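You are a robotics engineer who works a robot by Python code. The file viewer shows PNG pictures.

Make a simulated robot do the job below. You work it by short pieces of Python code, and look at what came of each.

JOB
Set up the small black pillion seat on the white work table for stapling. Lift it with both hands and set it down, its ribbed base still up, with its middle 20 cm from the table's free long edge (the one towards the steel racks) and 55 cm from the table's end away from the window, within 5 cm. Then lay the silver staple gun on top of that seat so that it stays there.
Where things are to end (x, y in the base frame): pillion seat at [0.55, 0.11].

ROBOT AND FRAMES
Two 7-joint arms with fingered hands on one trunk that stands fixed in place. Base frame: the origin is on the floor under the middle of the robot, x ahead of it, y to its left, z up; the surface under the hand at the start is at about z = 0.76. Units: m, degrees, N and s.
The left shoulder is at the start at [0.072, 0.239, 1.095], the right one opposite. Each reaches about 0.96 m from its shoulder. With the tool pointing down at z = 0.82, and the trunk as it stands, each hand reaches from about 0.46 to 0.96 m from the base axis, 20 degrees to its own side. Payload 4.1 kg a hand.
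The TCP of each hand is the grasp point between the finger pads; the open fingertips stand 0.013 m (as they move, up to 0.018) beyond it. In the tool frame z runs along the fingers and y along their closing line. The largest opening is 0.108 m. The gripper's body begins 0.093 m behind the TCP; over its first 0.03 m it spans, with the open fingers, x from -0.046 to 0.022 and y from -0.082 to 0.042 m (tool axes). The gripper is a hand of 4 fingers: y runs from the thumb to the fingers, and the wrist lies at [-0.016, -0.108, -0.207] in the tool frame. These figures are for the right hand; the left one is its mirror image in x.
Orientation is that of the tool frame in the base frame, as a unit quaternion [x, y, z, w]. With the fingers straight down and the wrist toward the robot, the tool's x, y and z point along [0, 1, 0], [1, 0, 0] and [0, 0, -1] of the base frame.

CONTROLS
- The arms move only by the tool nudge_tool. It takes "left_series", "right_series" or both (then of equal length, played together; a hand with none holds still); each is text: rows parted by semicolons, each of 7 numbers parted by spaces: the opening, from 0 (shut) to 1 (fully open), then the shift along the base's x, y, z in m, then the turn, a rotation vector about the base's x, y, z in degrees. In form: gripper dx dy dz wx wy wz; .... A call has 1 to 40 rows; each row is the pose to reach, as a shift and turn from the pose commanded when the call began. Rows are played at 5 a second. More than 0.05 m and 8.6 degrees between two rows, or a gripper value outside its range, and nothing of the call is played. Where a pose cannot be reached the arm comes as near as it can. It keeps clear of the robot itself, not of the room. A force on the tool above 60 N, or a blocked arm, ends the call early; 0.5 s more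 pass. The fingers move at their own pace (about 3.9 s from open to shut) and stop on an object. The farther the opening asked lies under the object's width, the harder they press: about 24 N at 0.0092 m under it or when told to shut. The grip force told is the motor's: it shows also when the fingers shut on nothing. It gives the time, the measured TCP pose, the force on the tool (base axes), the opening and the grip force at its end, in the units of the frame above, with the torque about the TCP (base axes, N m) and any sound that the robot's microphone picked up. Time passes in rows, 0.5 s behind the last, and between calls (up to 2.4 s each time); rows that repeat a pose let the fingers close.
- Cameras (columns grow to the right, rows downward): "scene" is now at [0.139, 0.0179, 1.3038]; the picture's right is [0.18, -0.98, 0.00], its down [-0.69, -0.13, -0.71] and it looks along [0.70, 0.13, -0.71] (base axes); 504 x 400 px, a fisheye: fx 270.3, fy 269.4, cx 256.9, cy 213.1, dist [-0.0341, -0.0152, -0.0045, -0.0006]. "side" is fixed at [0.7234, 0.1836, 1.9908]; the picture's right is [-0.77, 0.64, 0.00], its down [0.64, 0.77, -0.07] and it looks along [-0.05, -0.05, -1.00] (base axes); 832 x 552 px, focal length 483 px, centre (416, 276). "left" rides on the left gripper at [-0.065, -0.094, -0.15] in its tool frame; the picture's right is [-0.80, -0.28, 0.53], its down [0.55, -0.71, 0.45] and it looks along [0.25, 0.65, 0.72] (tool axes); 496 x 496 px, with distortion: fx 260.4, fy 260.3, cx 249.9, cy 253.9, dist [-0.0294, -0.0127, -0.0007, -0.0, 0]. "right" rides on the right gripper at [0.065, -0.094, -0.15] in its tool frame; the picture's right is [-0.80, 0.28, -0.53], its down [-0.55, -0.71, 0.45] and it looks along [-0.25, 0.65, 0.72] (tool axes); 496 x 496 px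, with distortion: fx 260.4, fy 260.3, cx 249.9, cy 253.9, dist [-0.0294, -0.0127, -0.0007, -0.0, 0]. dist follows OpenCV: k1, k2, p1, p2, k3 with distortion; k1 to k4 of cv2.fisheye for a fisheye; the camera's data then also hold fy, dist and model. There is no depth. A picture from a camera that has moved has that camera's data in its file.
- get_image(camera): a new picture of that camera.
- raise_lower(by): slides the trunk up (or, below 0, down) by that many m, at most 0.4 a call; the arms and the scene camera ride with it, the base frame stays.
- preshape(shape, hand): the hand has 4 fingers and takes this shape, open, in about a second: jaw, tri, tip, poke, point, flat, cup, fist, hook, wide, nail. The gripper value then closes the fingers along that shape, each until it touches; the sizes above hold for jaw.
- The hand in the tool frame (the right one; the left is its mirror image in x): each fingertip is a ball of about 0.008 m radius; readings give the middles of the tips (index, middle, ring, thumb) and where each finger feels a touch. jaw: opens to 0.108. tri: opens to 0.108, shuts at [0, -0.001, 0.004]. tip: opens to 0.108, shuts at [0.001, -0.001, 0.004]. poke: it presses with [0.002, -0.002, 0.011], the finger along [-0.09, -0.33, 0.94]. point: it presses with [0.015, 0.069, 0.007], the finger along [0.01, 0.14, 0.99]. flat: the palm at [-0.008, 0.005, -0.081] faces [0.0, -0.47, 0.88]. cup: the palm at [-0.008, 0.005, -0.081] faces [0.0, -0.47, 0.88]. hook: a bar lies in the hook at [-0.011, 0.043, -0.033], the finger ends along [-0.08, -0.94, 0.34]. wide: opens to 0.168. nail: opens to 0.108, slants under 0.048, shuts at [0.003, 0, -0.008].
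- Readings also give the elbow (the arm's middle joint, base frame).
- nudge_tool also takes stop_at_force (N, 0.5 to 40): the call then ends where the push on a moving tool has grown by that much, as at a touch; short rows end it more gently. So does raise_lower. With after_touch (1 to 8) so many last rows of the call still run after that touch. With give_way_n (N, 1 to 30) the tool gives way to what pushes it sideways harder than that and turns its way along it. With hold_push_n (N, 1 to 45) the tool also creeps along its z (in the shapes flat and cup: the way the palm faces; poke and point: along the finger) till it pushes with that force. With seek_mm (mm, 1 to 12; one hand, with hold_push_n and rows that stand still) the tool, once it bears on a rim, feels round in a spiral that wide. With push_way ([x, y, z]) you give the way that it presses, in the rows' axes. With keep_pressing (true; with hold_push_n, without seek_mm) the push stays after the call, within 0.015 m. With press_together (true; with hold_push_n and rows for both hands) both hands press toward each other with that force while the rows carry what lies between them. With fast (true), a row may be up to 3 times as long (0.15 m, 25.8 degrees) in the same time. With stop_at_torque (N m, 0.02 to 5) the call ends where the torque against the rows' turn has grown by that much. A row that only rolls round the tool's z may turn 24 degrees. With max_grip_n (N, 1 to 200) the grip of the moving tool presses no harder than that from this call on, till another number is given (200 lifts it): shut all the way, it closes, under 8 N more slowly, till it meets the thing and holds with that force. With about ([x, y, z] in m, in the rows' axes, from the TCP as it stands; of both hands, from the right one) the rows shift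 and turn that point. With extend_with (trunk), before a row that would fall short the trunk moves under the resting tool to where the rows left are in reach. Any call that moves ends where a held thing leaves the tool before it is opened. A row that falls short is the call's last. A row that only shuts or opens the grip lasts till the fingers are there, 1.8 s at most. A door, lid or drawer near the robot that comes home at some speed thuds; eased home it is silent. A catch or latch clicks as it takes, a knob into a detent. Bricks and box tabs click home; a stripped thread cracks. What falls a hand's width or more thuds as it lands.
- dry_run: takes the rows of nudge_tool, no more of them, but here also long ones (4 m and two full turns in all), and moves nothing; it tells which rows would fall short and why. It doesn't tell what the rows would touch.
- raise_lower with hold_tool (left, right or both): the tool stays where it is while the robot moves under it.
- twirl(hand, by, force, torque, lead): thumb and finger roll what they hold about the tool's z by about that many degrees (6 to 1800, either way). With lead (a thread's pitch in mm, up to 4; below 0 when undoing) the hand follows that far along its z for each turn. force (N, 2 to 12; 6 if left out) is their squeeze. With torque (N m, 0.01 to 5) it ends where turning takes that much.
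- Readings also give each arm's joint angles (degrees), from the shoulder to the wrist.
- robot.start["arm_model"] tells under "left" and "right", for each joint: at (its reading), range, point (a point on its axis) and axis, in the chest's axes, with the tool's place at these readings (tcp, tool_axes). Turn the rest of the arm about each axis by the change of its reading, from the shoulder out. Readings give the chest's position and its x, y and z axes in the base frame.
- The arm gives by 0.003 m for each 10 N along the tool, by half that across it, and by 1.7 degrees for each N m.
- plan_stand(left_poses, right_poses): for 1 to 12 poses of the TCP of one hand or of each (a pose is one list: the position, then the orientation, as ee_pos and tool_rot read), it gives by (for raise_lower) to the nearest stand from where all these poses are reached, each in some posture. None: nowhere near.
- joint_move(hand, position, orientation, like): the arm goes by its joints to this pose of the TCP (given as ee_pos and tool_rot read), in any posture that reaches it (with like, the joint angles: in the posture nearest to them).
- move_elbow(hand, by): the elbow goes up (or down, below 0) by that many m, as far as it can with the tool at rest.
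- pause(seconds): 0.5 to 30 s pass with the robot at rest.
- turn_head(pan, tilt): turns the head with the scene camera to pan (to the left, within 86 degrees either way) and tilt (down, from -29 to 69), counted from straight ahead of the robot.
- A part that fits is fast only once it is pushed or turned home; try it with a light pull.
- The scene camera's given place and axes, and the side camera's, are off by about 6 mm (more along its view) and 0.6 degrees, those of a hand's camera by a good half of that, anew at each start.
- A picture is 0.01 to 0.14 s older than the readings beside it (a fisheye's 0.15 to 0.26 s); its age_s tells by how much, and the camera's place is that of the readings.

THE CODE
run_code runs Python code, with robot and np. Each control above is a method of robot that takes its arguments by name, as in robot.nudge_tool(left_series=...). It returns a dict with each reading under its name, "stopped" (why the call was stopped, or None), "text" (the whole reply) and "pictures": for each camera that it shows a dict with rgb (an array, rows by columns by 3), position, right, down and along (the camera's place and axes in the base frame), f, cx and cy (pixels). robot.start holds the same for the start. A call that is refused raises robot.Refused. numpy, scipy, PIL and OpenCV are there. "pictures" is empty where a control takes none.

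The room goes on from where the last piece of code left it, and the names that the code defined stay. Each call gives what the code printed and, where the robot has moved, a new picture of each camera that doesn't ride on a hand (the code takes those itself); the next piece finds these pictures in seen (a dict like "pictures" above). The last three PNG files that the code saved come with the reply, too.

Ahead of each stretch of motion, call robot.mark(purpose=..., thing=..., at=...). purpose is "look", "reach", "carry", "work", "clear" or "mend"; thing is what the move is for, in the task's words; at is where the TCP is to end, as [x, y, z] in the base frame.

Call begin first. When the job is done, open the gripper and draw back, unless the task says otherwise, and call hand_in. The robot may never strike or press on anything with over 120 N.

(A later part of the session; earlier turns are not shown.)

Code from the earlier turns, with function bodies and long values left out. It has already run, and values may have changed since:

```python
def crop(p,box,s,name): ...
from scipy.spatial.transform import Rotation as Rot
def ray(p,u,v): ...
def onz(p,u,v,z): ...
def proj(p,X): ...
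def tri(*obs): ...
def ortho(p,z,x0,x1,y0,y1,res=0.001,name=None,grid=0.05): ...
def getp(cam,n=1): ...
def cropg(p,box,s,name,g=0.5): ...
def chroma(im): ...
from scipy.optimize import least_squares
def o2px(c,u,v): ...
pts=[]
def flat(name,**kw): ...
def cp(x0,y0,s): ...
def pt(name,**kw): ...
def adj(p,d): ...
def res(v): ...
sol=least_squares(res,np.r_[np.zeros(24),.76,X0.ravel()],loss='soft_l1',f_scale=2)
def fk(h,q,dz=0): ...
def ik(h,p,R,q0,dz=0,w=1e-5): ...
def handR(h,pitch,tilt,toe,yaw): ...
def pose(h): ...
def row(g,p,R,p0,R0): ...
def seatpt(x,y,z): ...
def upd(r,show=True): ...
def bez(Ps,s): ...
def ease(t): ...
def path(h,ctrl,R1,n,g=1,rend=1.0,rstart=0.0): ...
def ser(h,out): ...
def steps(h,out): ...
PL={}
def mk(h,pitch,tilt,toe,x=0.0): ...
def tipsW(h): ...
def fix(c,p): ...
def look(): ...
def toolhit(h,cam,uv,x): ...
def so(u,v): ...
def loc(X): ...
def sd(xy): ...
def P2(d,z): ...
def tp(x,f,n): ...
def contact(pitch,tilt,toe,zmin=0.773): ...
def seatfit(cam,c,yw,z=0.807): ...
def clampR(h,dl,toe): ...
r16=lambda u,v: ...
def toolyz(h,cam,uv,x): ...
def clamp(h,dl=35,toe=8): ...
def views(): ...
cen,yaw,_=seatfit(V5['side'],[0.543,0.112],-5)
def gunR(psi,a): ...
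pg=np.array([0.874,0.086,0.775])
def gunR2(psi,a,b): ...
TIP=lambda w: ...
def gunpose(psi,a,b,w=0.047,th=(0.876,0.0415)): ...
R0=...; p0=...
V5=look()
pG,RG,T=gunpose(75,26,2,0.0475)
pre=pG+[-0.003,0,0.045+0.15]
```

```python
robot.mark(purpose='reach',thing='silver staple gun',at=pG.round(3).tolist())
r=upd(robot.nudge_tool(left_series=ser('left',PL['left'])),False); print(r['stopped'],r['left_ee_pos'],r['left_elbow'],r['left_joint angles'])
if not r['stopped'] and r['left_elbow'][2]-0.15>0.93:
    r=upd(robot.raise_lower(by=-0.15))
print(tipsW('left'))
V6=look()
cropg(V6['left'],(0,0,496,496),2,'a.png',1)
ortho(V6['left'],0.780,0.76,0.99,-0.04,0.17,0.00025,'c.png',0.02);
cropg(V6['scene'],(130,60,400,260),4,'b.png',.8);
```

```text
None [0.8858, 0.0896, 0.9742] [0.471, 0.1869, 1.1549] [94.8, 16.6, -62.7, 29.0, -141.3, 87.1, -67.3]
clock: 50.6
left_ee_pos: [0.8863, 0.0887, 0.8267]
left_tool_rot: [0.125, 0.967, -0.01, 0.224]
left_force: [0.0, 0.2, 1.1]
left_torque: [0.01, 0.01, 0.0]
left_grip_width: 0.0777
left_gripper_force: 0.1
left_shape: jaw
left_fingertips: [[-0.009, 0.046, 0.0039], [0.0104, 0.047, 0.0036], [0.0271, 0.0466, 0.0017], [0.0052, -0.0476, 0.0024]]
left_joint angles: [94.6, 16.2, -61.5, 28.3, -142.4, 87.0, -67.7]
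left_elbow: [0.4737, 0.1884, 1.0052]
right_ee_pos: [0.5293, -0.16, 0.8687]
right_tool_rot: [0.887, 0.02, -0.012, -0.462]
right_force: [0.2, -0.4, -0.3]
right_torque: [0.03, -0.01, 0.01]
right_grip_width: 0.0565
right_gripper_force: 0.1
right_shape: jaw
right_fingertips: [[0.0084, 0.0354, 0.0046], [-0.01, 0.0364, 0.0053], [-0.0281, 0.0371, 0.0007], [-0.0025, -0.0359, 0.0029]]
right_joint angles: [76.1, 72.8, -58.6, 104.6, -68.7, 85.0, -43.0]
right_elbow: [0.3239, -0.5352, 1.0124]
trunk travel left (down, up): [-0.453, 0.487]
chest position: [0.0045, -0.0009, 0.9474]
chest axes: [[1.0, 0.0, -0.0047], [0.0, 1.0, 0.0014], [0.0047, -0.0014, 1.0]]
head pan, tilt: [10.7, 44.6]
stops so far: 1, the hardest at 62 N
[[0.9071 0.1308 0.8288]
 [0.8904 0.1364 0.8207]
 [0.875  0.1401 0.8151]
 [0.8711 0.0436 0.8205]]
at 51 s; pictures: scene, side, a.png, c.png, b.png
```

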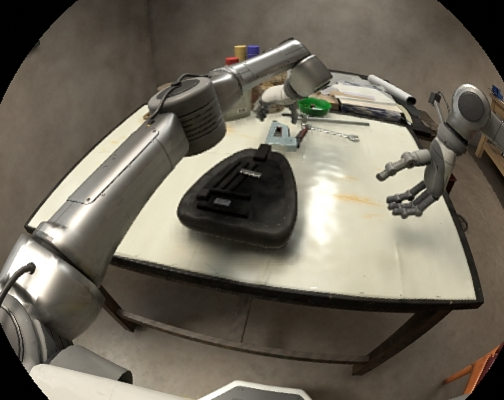

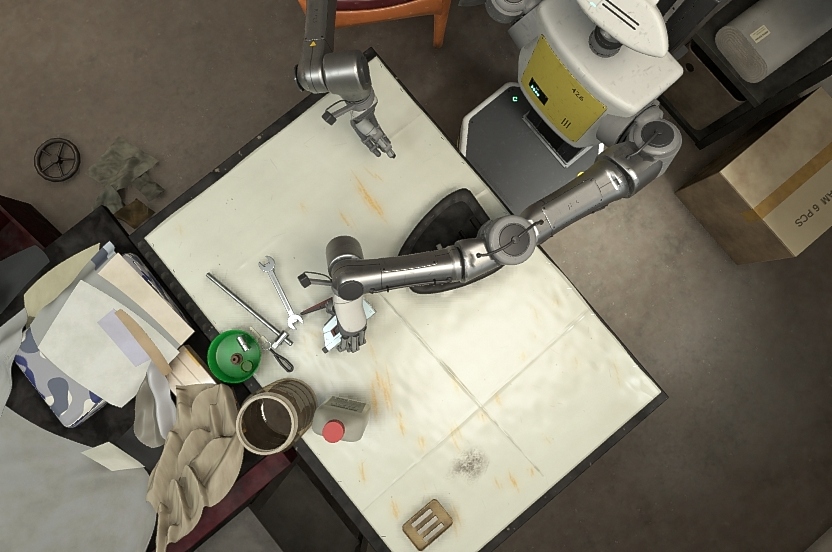

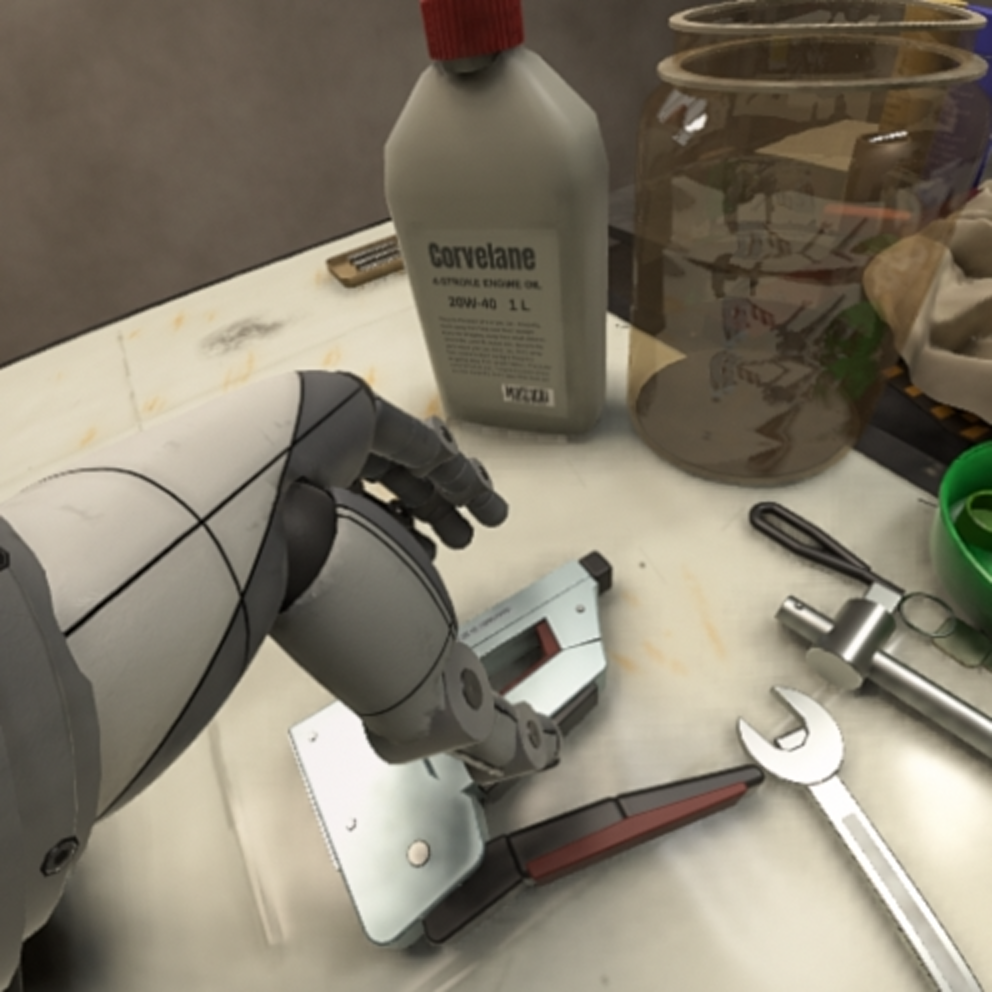

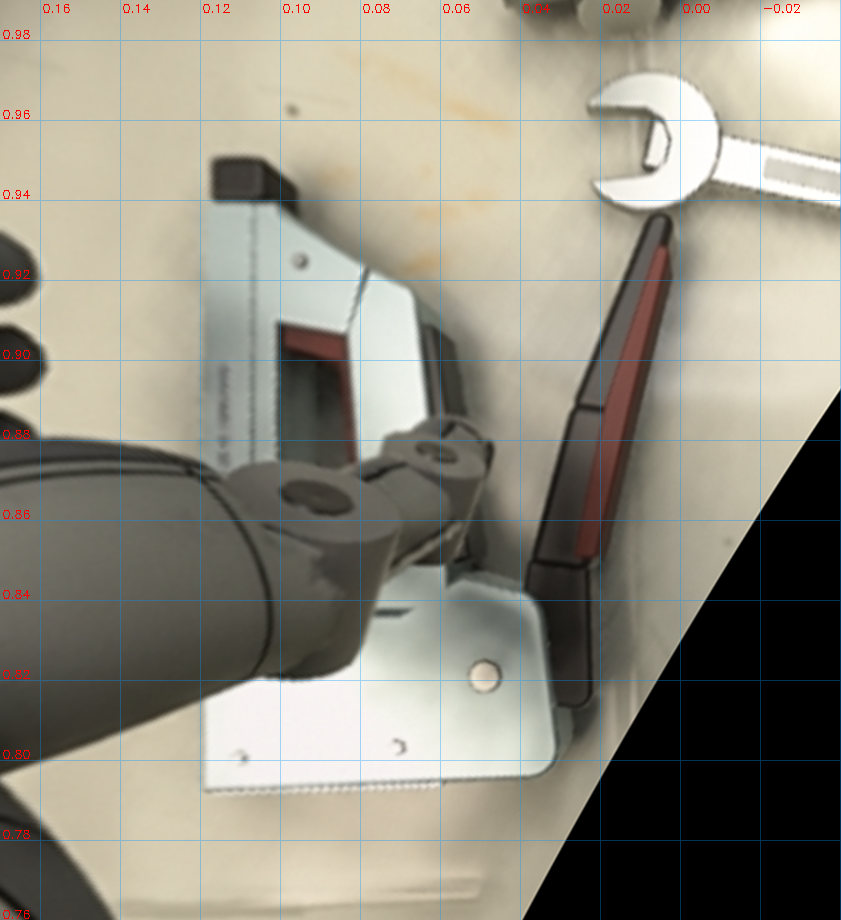

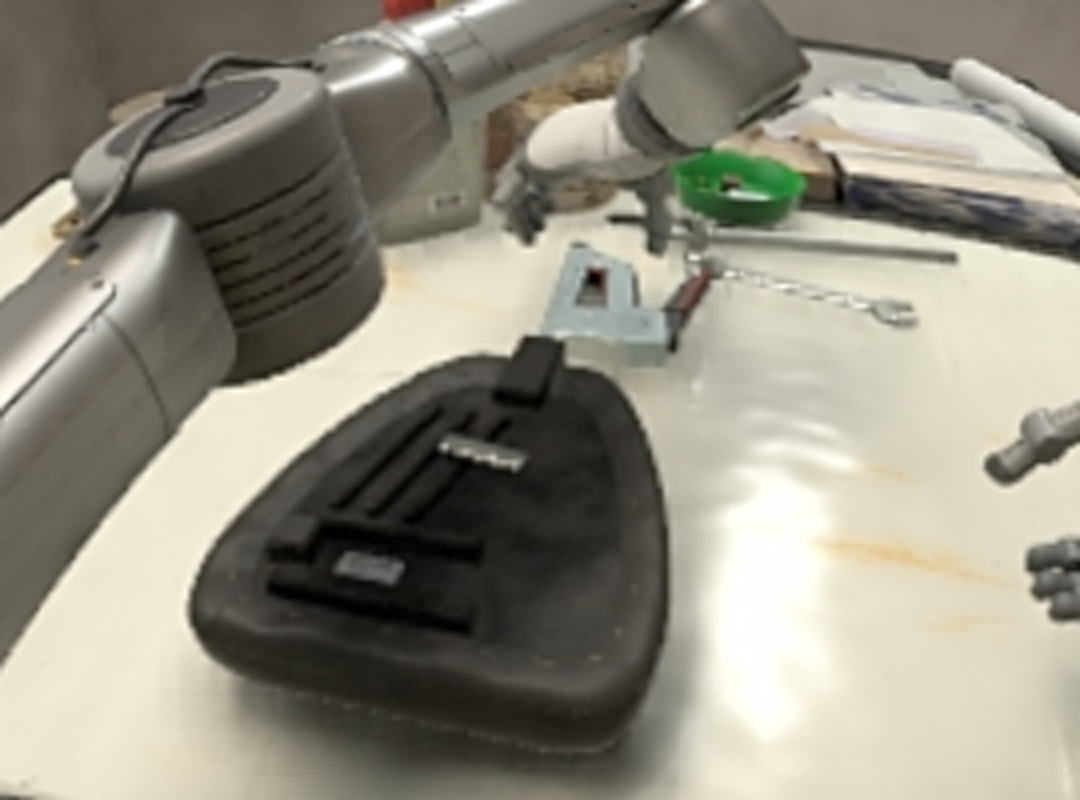

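```python
print(proj(V6['left'],tipsW('left'))*2+.5)
T=tipsW('left'); d=np.array([0.876-T[3,0],0.0432-T[3,1],0.7697-T[2,2]]); print(d)
z=';'.join('0.73 %.4f %.4f %.4f 0 0 0'%(d[0]*min(1,k*1.6),d[1]*min(1,k*1.6),d[2]*k) for k in np.arange(1,11)/10)
t=robot.dry_run(left_series=z)['text']; print(t)
if t.startswith('every'):
    r=upd(robot.nudge_tool(left_series=z,stop_at_force=6))
print(tipsW('left'))
V6=look()
cropg(V6['left'],(90,170,420,496),3,'a.png',1)
cropg(V6['scene'],(240,85,340,165),10,'b.png',.8);
```

```text
[[489.9553 508.0232]
 [452.8085 531.2829]
 [420.3742 551.1683]
 [535.763  746.9558]]
[ 0.0049 -0.0004 -0.0454]
every row is in reach
left fingertips at the last pose, as now bent (base frame): [[0.912, 0.129, 0.782], [0.896, 0.135, 0.774], [0.88, 0.139, 0.769], [0.877, 0.043, 0.774]]
clock: 53.0
left_ee_pos: [0.8904, 0.0864, 0.7798]
left_tool_rot: [0.125, 0.967, -0.01, 0.224]
left_force: [-0.6, -0.1, 0.8]
left_torque: [0.01, -0.01, 0.02]
left_grip_width: 0.0777
left_gripper_force: 0.0
left_shape: jaw
left_fingertips: [[-0.009, 0.046, 0.0039], [0.0104, 0.047, 0.0036], [0.0271, 0.0466, 0.0017], [0.0052, -0.0476, 0.0024]]
left_joint angles: [91.9, 13.7, -62.5, 25.1, -143.4, 83.0, -66.3]
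left_elbow: [0.4708, 0.1771, 0.9799]
right_ee_pos: [0.5296, -0.16, 0.8682]
right_tool_rot: [0.887, 0.02, -0.012, -0.462]
right_force: [-0.6, 0.3, 0.0]
right_torque: [0.01, 0.0, -0.01]
right_grip_width: 0.0565
right_gripper_force: 0.0
right_shape: jaw
right_fingertips: [[0.0084, 0.0354, 0.0046], [-0.01, 0.0364, 0.0053], [-0.0281, 0.0371, 0.0007], [-0.0025, -0.0359, 0.0029]]
right_joint angles: [76.1, 72.8, -58.7, 104.6, -68.7, 85.0, -43.0]
right_elbow: [0.325, -0.5372, 1.0116]
left joints allow a turn about the tool's z of: [90.0, 0.0]
trunk travel left (down, up): [-0.453, 0.487]
chest position: [0.0047, -0.001, 0.9473]
chest axes: [[1.0, 0.0, -0.005], [0.0, 1.0, 0.0015], [0.005, -0.0015, 1.0]]
head pan, tilt: [10.7, 44.6]
stops so far: 1, the hardest at 62 N
[[0.9112 0.1285 0.7819]
 [0.8945 0.1341 0.7738]
 [0.8791 0.1378 0.7682]
 [0.8752 0.0413 0.7736]]
at 53 s; pictures: scene, side, a.png, b.png
```

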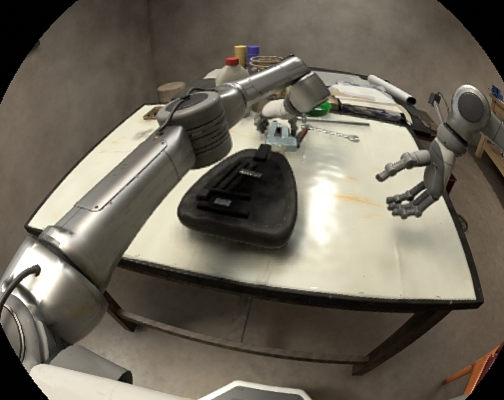

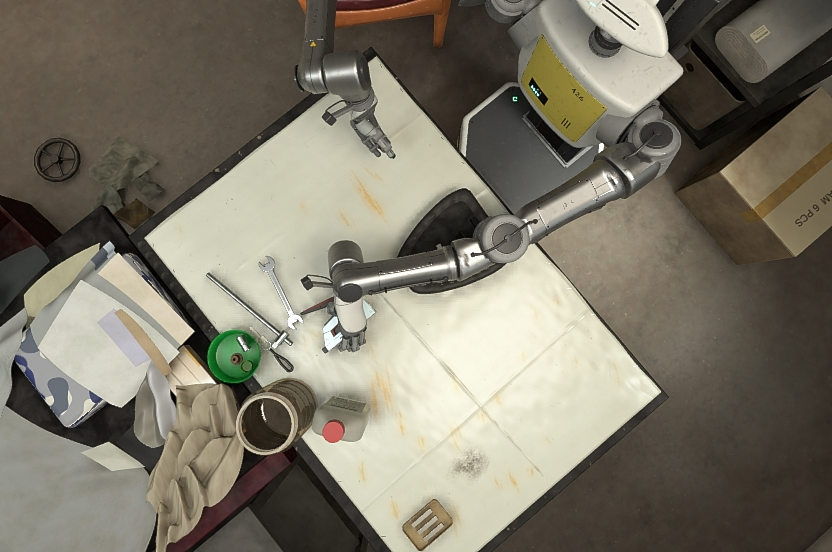

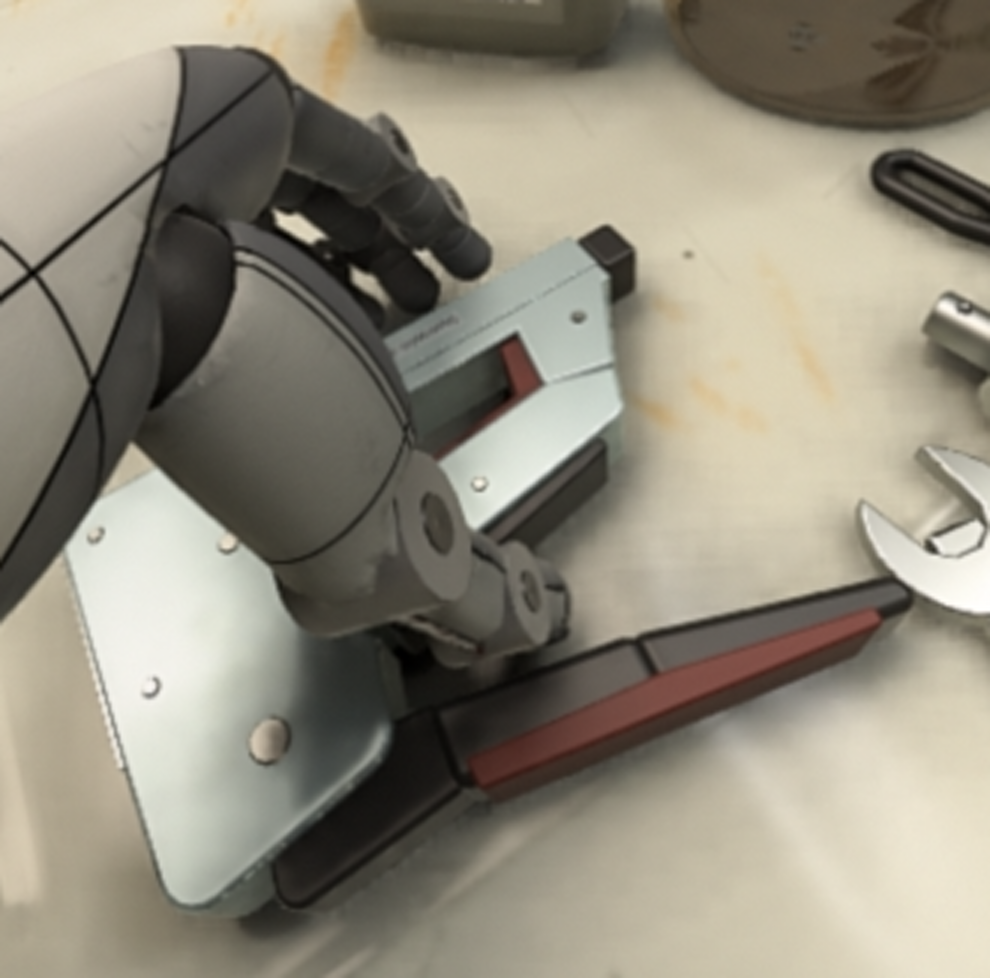

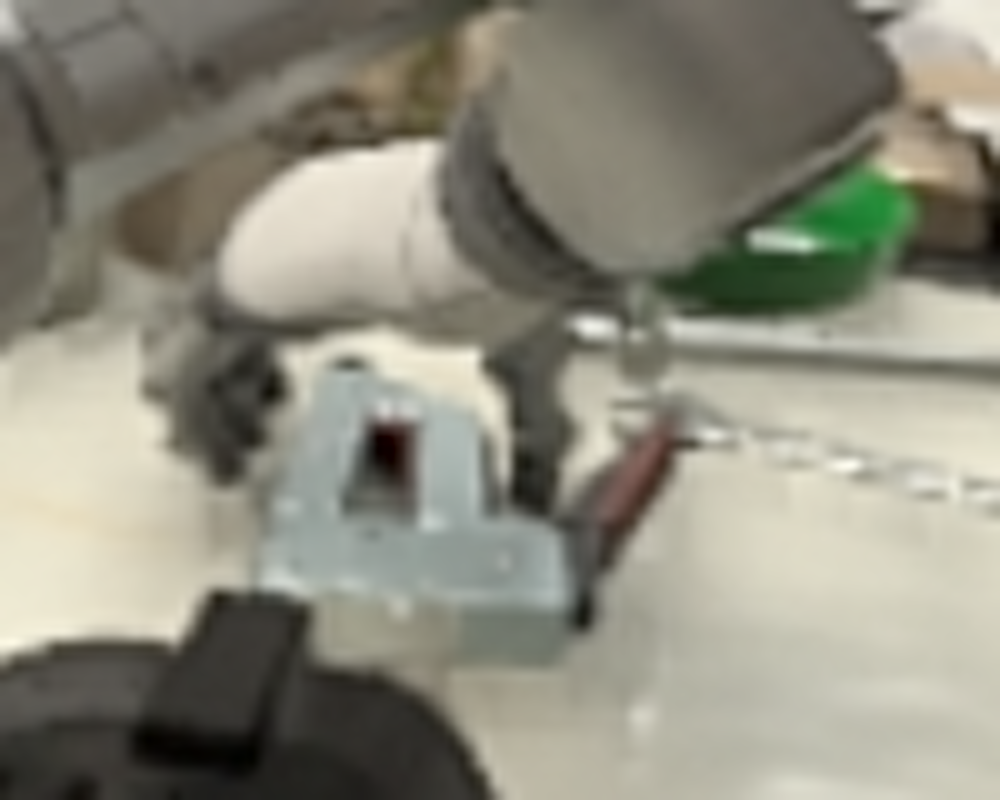

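```python
r=upd(robot.nudge_tool(left_series=';'.join(['0 0 0 0 0 0 0']*3),max_grip_n=200),False)
def sl(r):
    for k,v in r.items():
        if k.startswith('left') or k in('stopped','clock') or 'sound' in k: print(k,v)
    print(r['text'].split('\n')[-1])
sl(r); print(tipsW('left'))
V7=look()
cropg(V7['left'],(90,170,420,496),3,'a.png',1)
cropg(V7['scene'],(240,85,340,165),10,'b.png',.8);
```

```text
stopped None
clock 55.1
left_ee_pos [0.8913, 0.0866, 0.7802]
left_tool_rot [0.125, 0.967, -0.009, 0.223]
left_force [-0.3, 0.1, 0.0]
left_mean force [0.06, 0.24, 0.71]
left_torque [0.09, 0.04, 0.09]
left_grip_width 0.0517
left_gripper_force 24.0
left_shape jaw
left_fingertips [[-0.0096, 0.0388, 0.0037], [0.0095, 0.0348, 0.0044], [0.0272, 0.0329, -0.0001], [0.0038, -0.0338, 0.0028]]
left_touch [[-0.01, 0.0338, 0.0041], [0.0081, 0.0295, 0.0053], [0.0309, 0.033, 0.0085], [0.0045, -0.0293, 0.0022]]
left_joint angles [92.0, 13.7, -62.6, 25.0, -143.4, 83.1, -66.4]
left_elbow [0.4708, 0.1771, 0.9799]
left joints allow a turn about the tool's z of [90.0, 0.0]
stops so far: 1, the hardest at 62 N
[[0.9108 0.1216 0.7825]
 [0.8935 0.1222 0.7735]
 [0.8757 0.1249 0.7698]
 [0.8809 0.0546 0.7747]]
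at 55 s; pictures: scene, side, a.png, b.png
```

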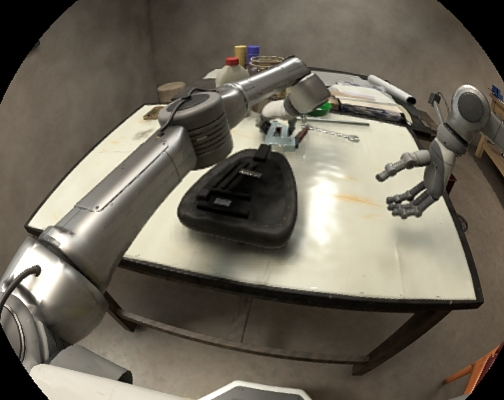

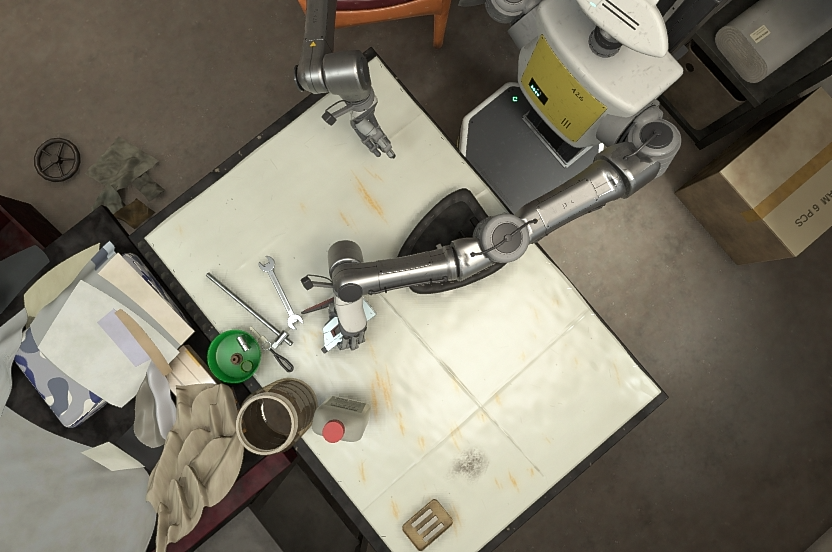

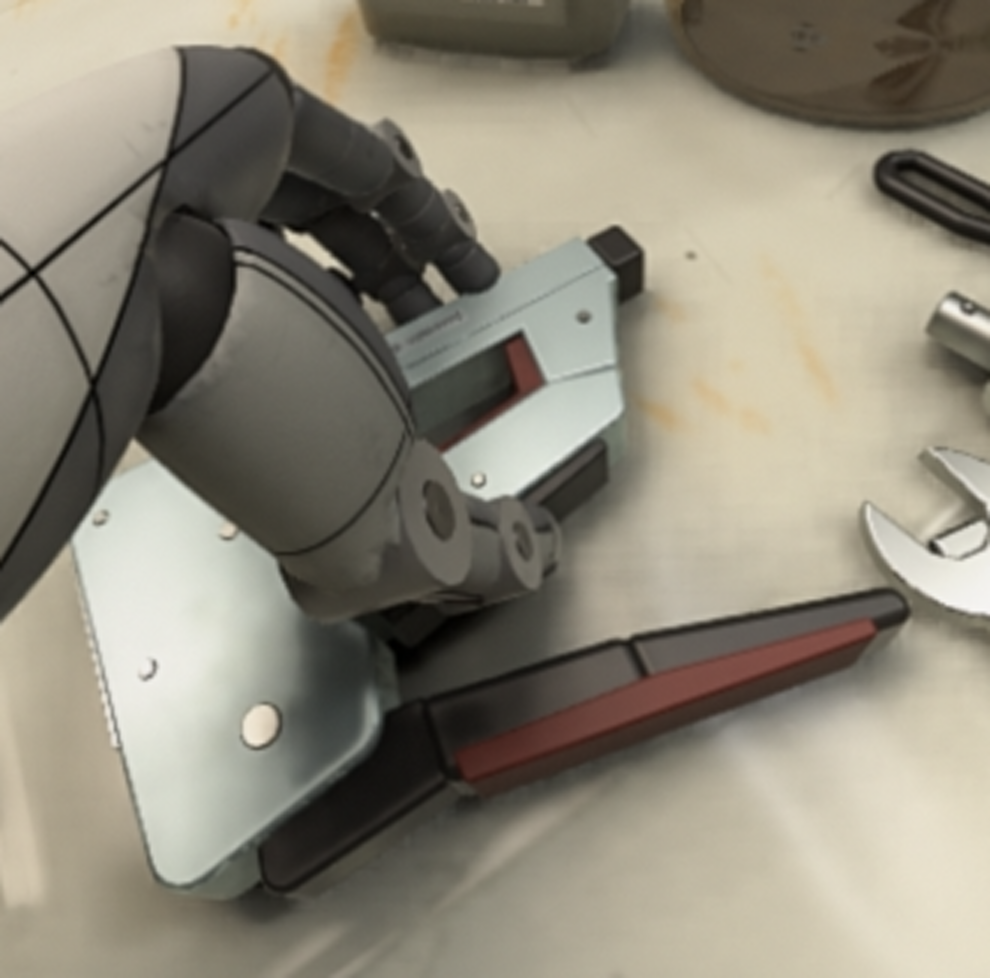

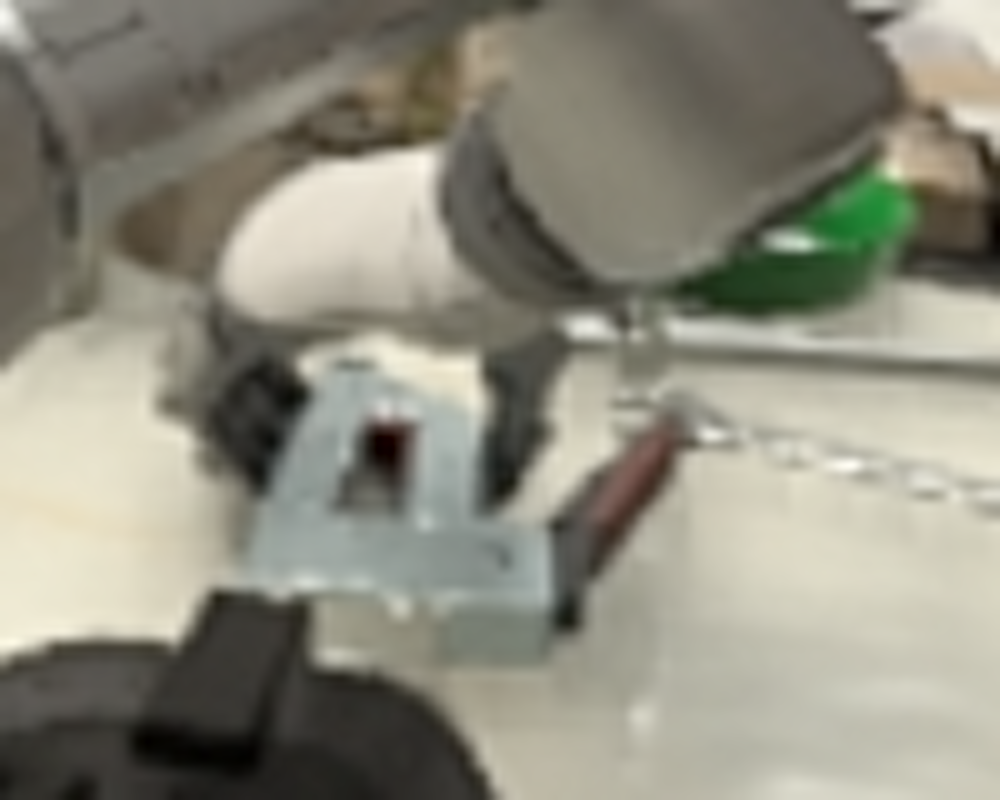

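```python
pGr,RGr=pose('left')
robot.mark(purpose='carry',thing='silver staple gun',at=[0.57,0.115,0.85])
z=';'.join('0 %.4f 0 %.4f 0 0 0'%(-0.012*ease(i/8),0.05*ease(i/8)) for i in range(1,9))
r=upd(robot.nudge_tool(left_series=z),False); sl(r)
V8=look()
cropg(V8['left'],(90,170,420,496),3,'a.png',1)
cropg(V8['scene'],(240,75,340,165),10,'b.png',.8);
```

```text
stopped None
clock 57.2
left_ee_pos [0.8787, 0.0872, 0.83]
left_tool_rot [0.125, 0.966, -0.009, 0.226]
left_force [-0.7, -0.1, -4.8]
left_torque [0.05, -0.15, 0.01]
left_grip_width 0.0486
left_gripper_force 23.7
left_shape jaw
left_fingertips [[-0.0083, 0.0354, 0.004], [0.0091, 0.0341, 0.0048], [0.0272, 0.0329, -0.0001], [0.0038, -0.0338, 0.0028]]
left_touch [[-0.009, 0.0304, 0.0035], [0.009, 0.0296, 0.0037], [0.0278, 0.0281, -0.0001], [0.0041, -0.0278, 0.003]]
left_joint angles [95.4, 18.4, -66.4, 32.7, -137.8, 88.2, -65.1]
left_elbow [0.472, 0.1981, 1.0065]
left joints allow a turn about the tool's z of [100.0, -10.0]
stops so far: 1, the hardest at 62 N
at 57 s; pictures: scene, side, a.png, b.png
```

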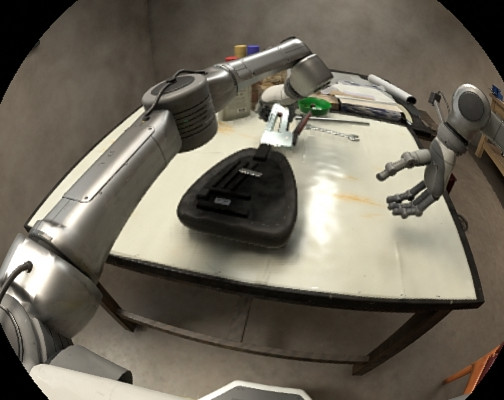

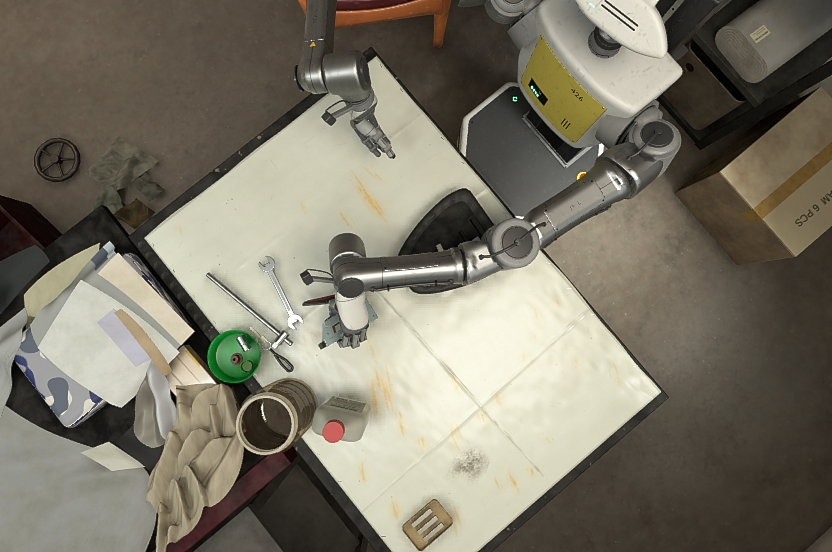

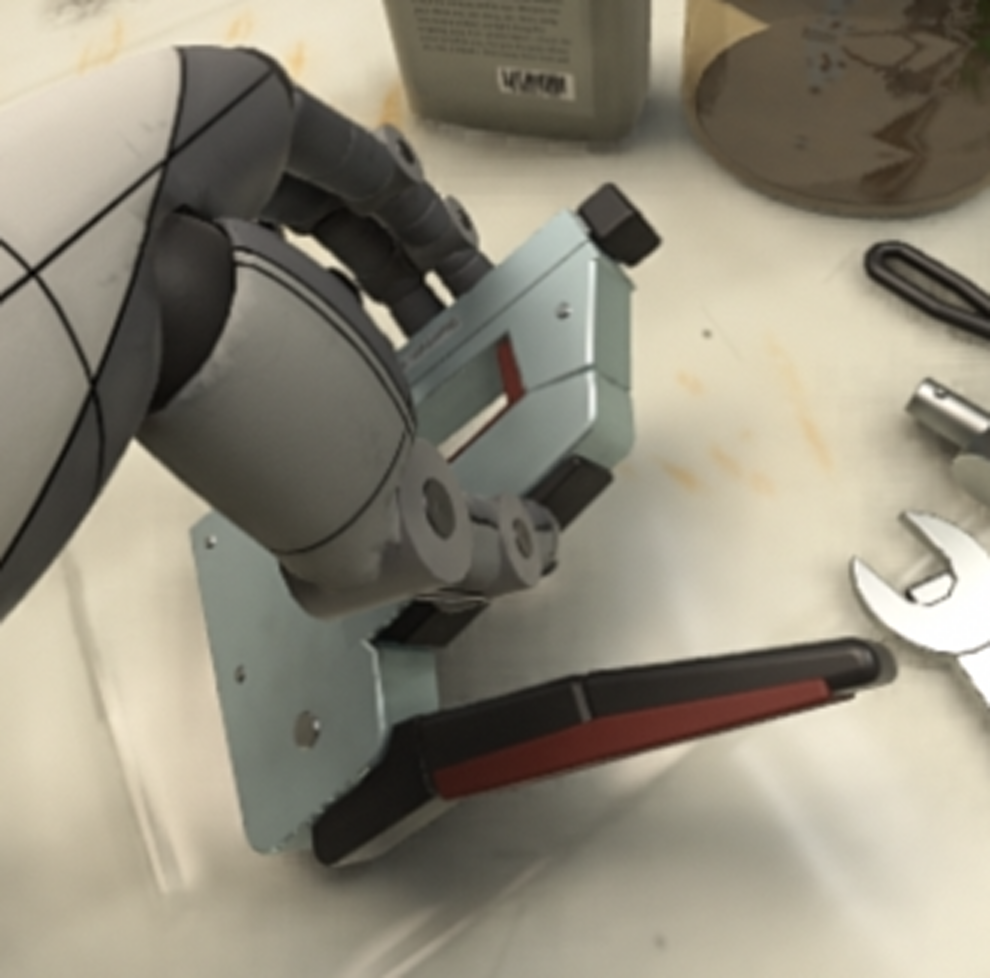

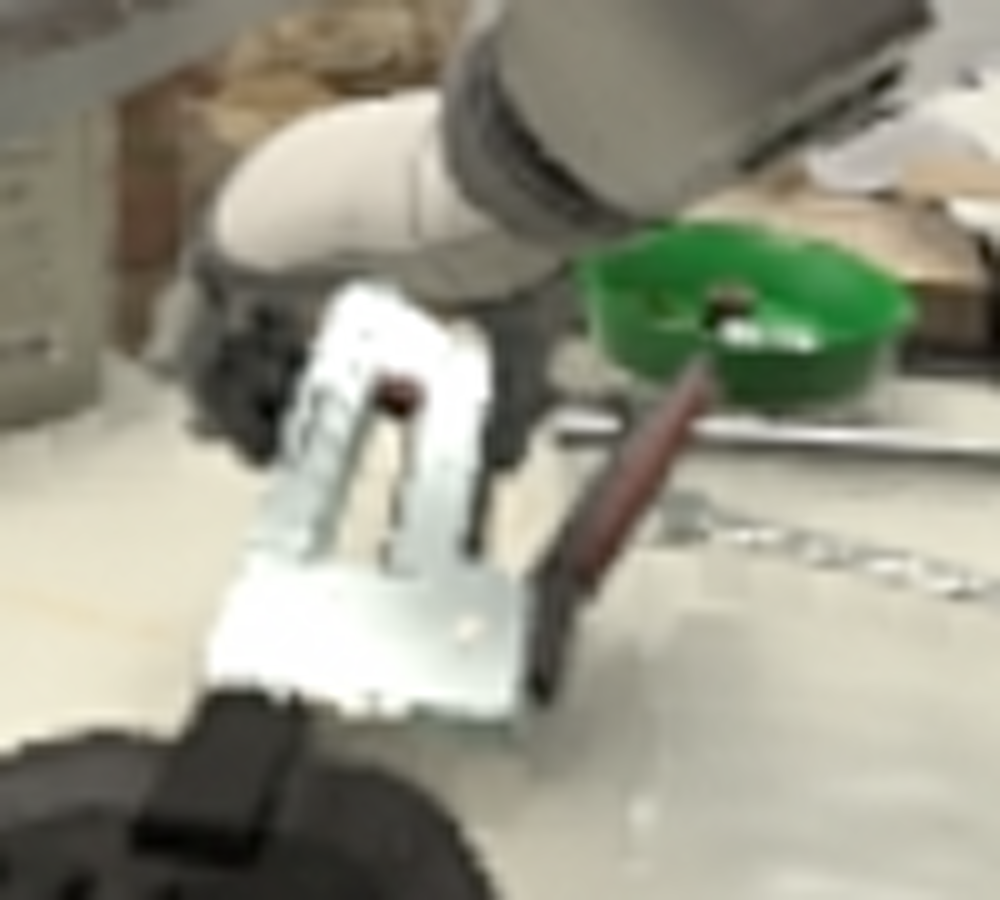

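```python
GP={n:x for (n,f,o),x in zip(pts,sol.x[25:].reshape(-1,3))}
GM={'riv1':(0.8007,0.110),'riv3':(0.8033,0.0703),'piv':(0.821,0.049),'riv5':(0.9248,0.095),'wfl':(0.9095,0.1005),'wfr':(0.9065,0.0835),'heel':(0.9395,0.1195),'corner':(0.7925,0.119),'sh':(0.8465,0.058)}
GM={k:np.array([v[0]-0.856,v[1]-0.078,0.010]) for k,v in GM.items()}
c3=cp(90,170,3)
def gunfit(cam,obs,x0):
    def f(v):
        R=Rot.from_rotvec(v[3:]).as_matrix(); return np.concatenate([proj(cam,v[:3]+R@GM[k])[0]-c3(*uv) for k,uv in obs.items()])
    s=least_squares(f,x0,x_scale=[.01,.01,.01,.1,.1,.1]); R=Rot.from_rotvec(s.x[3:]); print('centre',s.x[:3],'ypr',R.as_euler('ZYX',degrees=True),'rms',np.sqrt(np.mean(s.fun**2))); return s.x[:3],R.as_matrix()
g7=gunfit(V7['left'],dict(riv1=(100,517),riv3=(148,668),piv=(260,725),riv5=(584,316),wfl=(523,331),wfr=(544,382),heel=(581,238)),np.r_[.856,.078,.77,0,0,0])
g8=gunfit(V8['left'],dict(riv1=(211,542),riv3=(241,674),piv=(305,729),riv5=(563,311),wfl=(506,332),wfr=(525,396),heel=(565,209),corner=(191,530)),np.r_[.85,.078,.81,0,-.5,0])
for k in([-.064,.041,-.01],[-.06,-.047,-.01],[.094,.03,-.01],[.08,-.074,-.007]): print(g8[0]+g8[1]@k)
print('tips in gun',(tipsW('left')-g8[0])@g8[1])
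```

```text
centre [0.8559 0.0788 0.7698] ypr [-2.1479  0.5006 -0.2355] rms 0.4586623261770765
centre [0.8491 0.0818 0.8003] ypr [ -9.4511 -29.1182  -0.4374] rms 0.29973153972991917
[0.8056 0.1306 0.7601]
[0.7943 0.0432 0.7626]
[0.9399 0.097  0.8371]
[ 0.909  -0.0032  0.8336]
tips in gun [[ 0.0505  0.0446  0.0079]
 [ 0.0331  0.0449  0.008 ]
 [ 0.0152  0.0453  0.0138]
 [ 0.0322 -0.0232  0.0096]]
at 57 s; pictures: none, as the robot has not moved
```

```python
p0,R0=pose('left'); piv=g8[0]+g8[1]@[0.032,0.011,0.009]; print(piv)
ax=np.array([np.cos(np.radians(78)),np.sin(np.radians(78)),0])
pl=[]
for a,dx,dz in[(1.5,-.003,-.002),(4,-.008,-.006),(6.5,-.013,-.010),(8,-.016,-.015),(8,-.016,-.020),(8,-.016,-.025),(8,-.016,-.030),(8,-.016,-.035),(8,-.016,-.040),(8,-.016,-.044),(8,-.016,-.048)]:
    Rr=Rot.from_rotvec(ax*np.radians(a)).as_matrix(); pl.append((0,piv+Rr@(p0-piv)+[dx,0,dz],Rr@R0))
print(pl[-1][2][:,2])
t=robot.dry_run(left_series=ser('left',pl))['text']; print(t)
if t.startswith('every'):
    robot.mark(purpose='mend',thing='silver staple gun',at=pl[-1][1].round(3).tolist())
    r=upd(robot.nudge_tool(left_series=ser('left',pl),stop_at_force=9),False); sl(r)
print(tipsW('left'))
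V9=look()
cropg(V9['left'],(90,170,420,496),3,'a.png',1)
cropg(V9['scene'],(240,85,340,175),10,'b.png',.8);
ortho(V9['left'],0.780,0.73,0.97,-0.04,0.17,0.00025,'c.png',0.02);
```

```text
[0.8742 0.0889 0.8236]
[ 0.308  -0.047  -0.9502]
every row is in reach
left fingertips at the last pose, as now bent (base frame): [[0.882, 0.119, 0.782], [0.866, 0.122, 0.775], [0.848, 0.126, 0.774], [0.854, 0.055, 0.777]]
stopped None
clock 60.0
left_ee_pos [0.8646, 0.0878, 0.7815]
left_tool_rot [0.126, 0.98, -0.006, 0.153]
left_force [0.6, -0.3, -0.3]
left_torque [-0.03, 0.08, 0.09]
left_grip_width 0.0486
left_gripper_force 24.3
left_shape jaw
left_fingertips [[-0.0075, 0.0355, 0.004], [0.0111, 0.0345, 0.0043], [0.0273, 0.0336, 0.0008], [0.003, -0.0332, 0.0027]]
left_touch [[-0.0089, 0.0306, 0.004], [0.0096, 0.0291, 0.0034], [0.0269, 0.0264, 0.0011], [0.0041, -0.028, 0.0038]]
left_joint angles [94.1, 13.8, -66.1, 23.9, -136.2, 88.8, -71.8]
left_elbow [0.4679, 0.1723, 0.9921]
left joints allow a turn about the tool's z of [100.0, 0.0]
stops so far: 1, the hardest at 62 N
[[0.8815 0.1201 0.7809]
 [0.8642 0.1237 0.775 ]
 [0.848  0.127  0.7734]
 [0.8544 0.0563 0.7771]]
at 60 s; pictures: scene, side, a.png, b.png, c.png
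```

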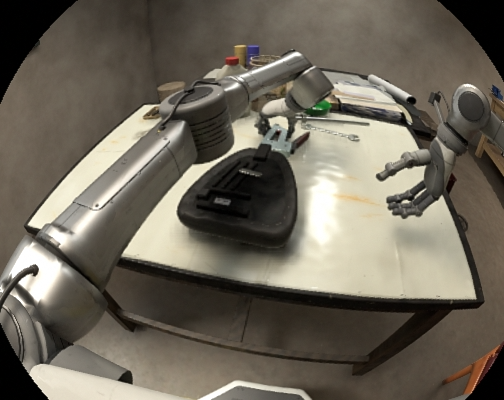

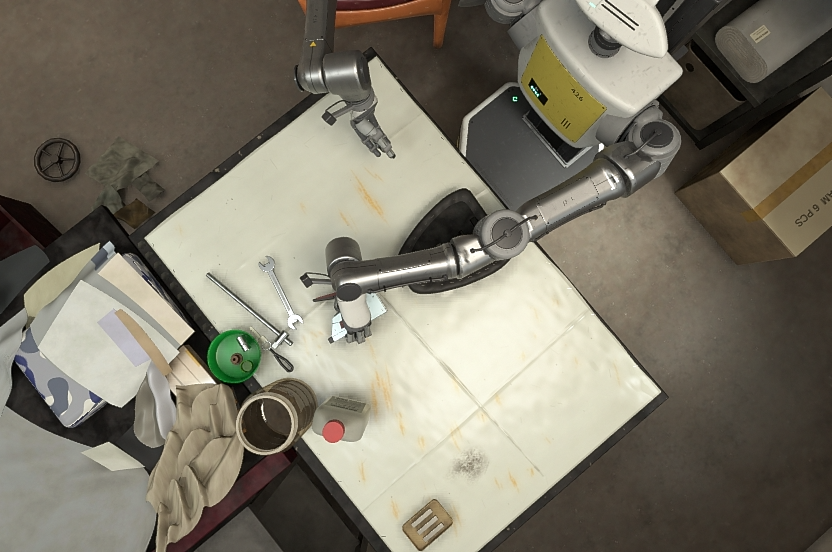

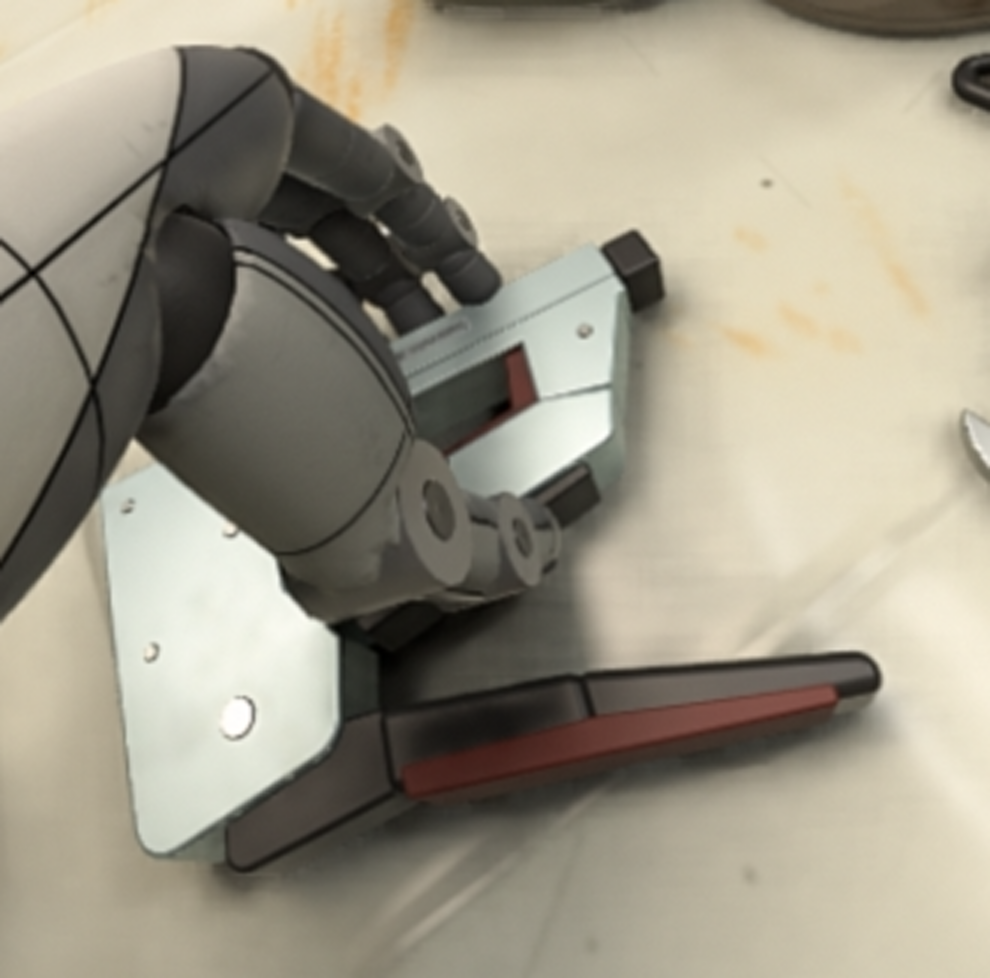

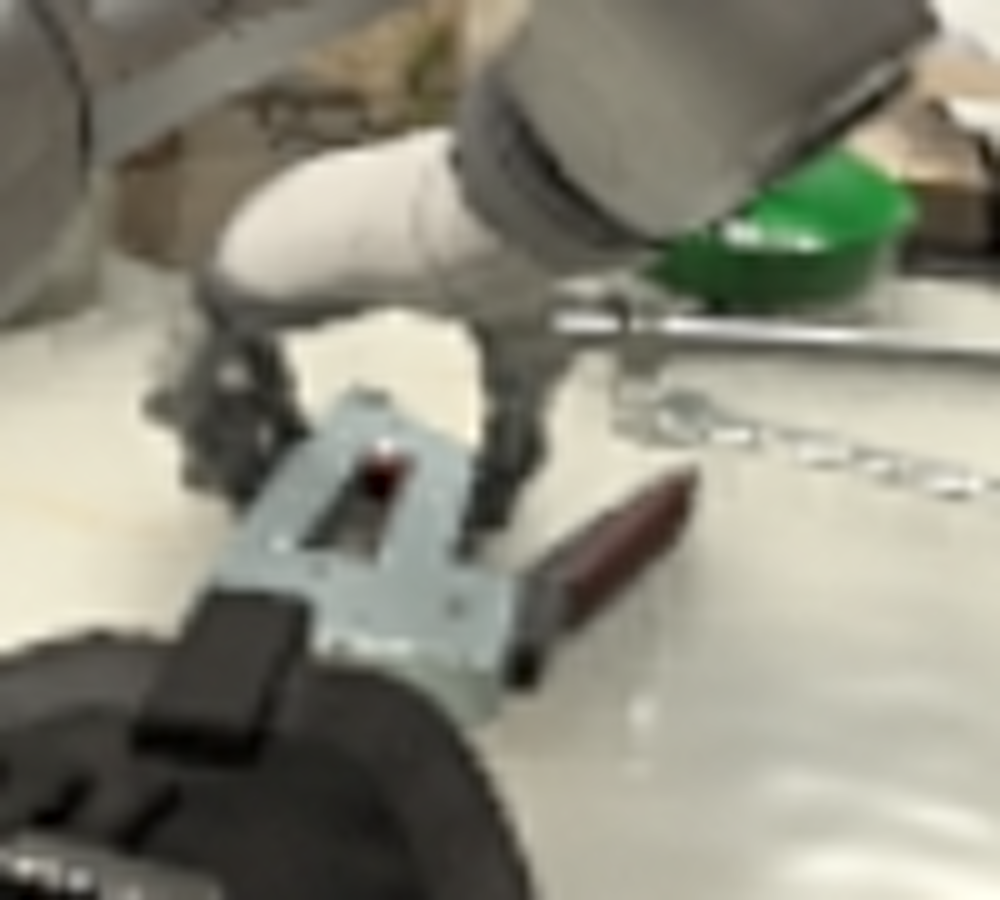

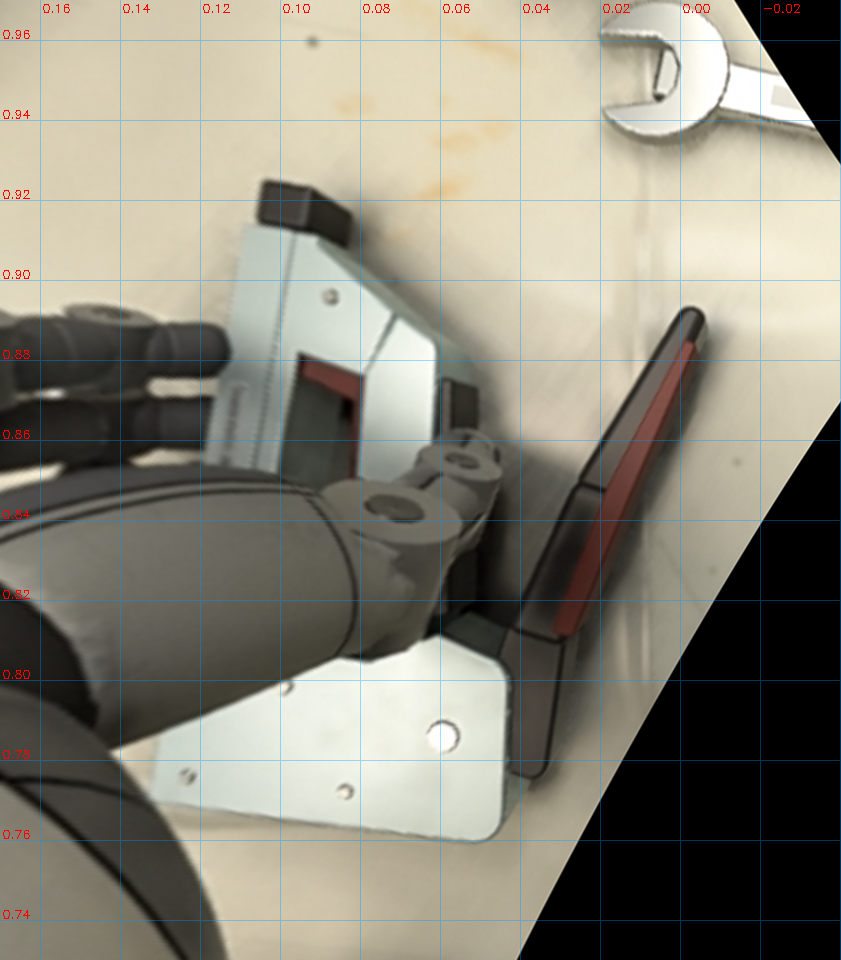

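```python
g9=gunfit(V9['left'],dict(riv1=(128,506),riv3=(151,652),piv=(238,717),riv5=(585,330),wfl=(523,343),wfr=(539,400),heel=(595,245)),np.r_[.83,.08,.77,0,0,0])
p,R,T=gunpose(77,11.5,1.5,0.042,(0.825,0.0505)); print(p,T,(T-g9[0])@g9[1])
p0,R0=pose('left')
pl=[(.63,p0,R0),(.63,p0+[0,0.001,0],R0)]+path('left',[p0+[-0.008,0.003,0],p],R,7,g=.63,rstart=0.1)
t=robot.dry_run(left_series=ser('left',pl+[(0,p+[-.01,0,.1],R),(0,p+[-.28,.03,.1],R),(0,p+[-.28,.03,.06],R)]))['text']; print(t)
if t.startswith('every'):
    robot.mark(purpose='mend',thing='silver staple gun',at=p.round(3).tolist())
    r=upd(robot.nudge_tool(left_series=ser('left',pl)),False); sl(r)
    print(tipsW('left'))
    V9=look()
    cropg(V9['left'],(90,170,420,496),3,'a.png',1)
    cropg(V9['scene'],(240,85,340,175),10,'b.png',.8);
```

```text
centre [0.8256 0.082  0.7699] ypr [-9.2879  1.0031 -0.7956] rms 0.33624321070952934
[0.8375 0.0906 0.7743] [[0.8561 0.1295 0.7733]
 [0.8381 0.1337 0.7695]
 [0.8199 0.1378 0.7698]
 [0.825  0.0505 0.7695]] [[ 0.0224  0.0517  0.0044]
 [ 0.0041  0.053   0.0004]
 [-0.0145  0.0541  0.0004]
 [ 0.0045 -0.0312 -0.0008]]
every row is in reach
left fingertips at the last pose, as now bent (base frame): [[0.573, 0.153, 0.833], [0.555, 0.155, 0.829], [0.539, 0.158, 0.829], [0.548, 0.088, 0.83]]
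stopped None
clock 63.9
left_ee_pos [0.8373, 0.0895, 0.7738]
left_tool_rot [0.113, 0.988, 0.003, 0.104]
left_force [-0.1, 0.8, 1.7]
left_torque [-0.06, 0.03, 0.04]
left_grip_width 0.0677
left_gripper_force 0.1
left_shape jaw
left_fingertips [[-0.0088, 0.0425, 0.0044], [0.0099, 0.0423, 0.0052], [0.0263, 0.0423, 0.0011], [0.0033, -0.0405, 0.0033]]
left_touch [None, None, None, [0.0066, -0.0502, -0.0024]]
left_joint angles [93.8, 14.2, -67.0, 26.0, -134.4, 95.1, -72.8]
left_elbow [0.471, 0.172, 0.9892]
left joints allow a turn about the tool's z of [100.0, 0.0]
stops so far: 1, the hardest at 62 N
[[0.8561 0.1289 0.7725]
 [0.8384 0.1328 0.7679]
 [0.8219 0.1366 0.7686]
 [0.8258 0.0507 0.7687]]
at 64 s; pictures: scene, side, a.png, b.png
```

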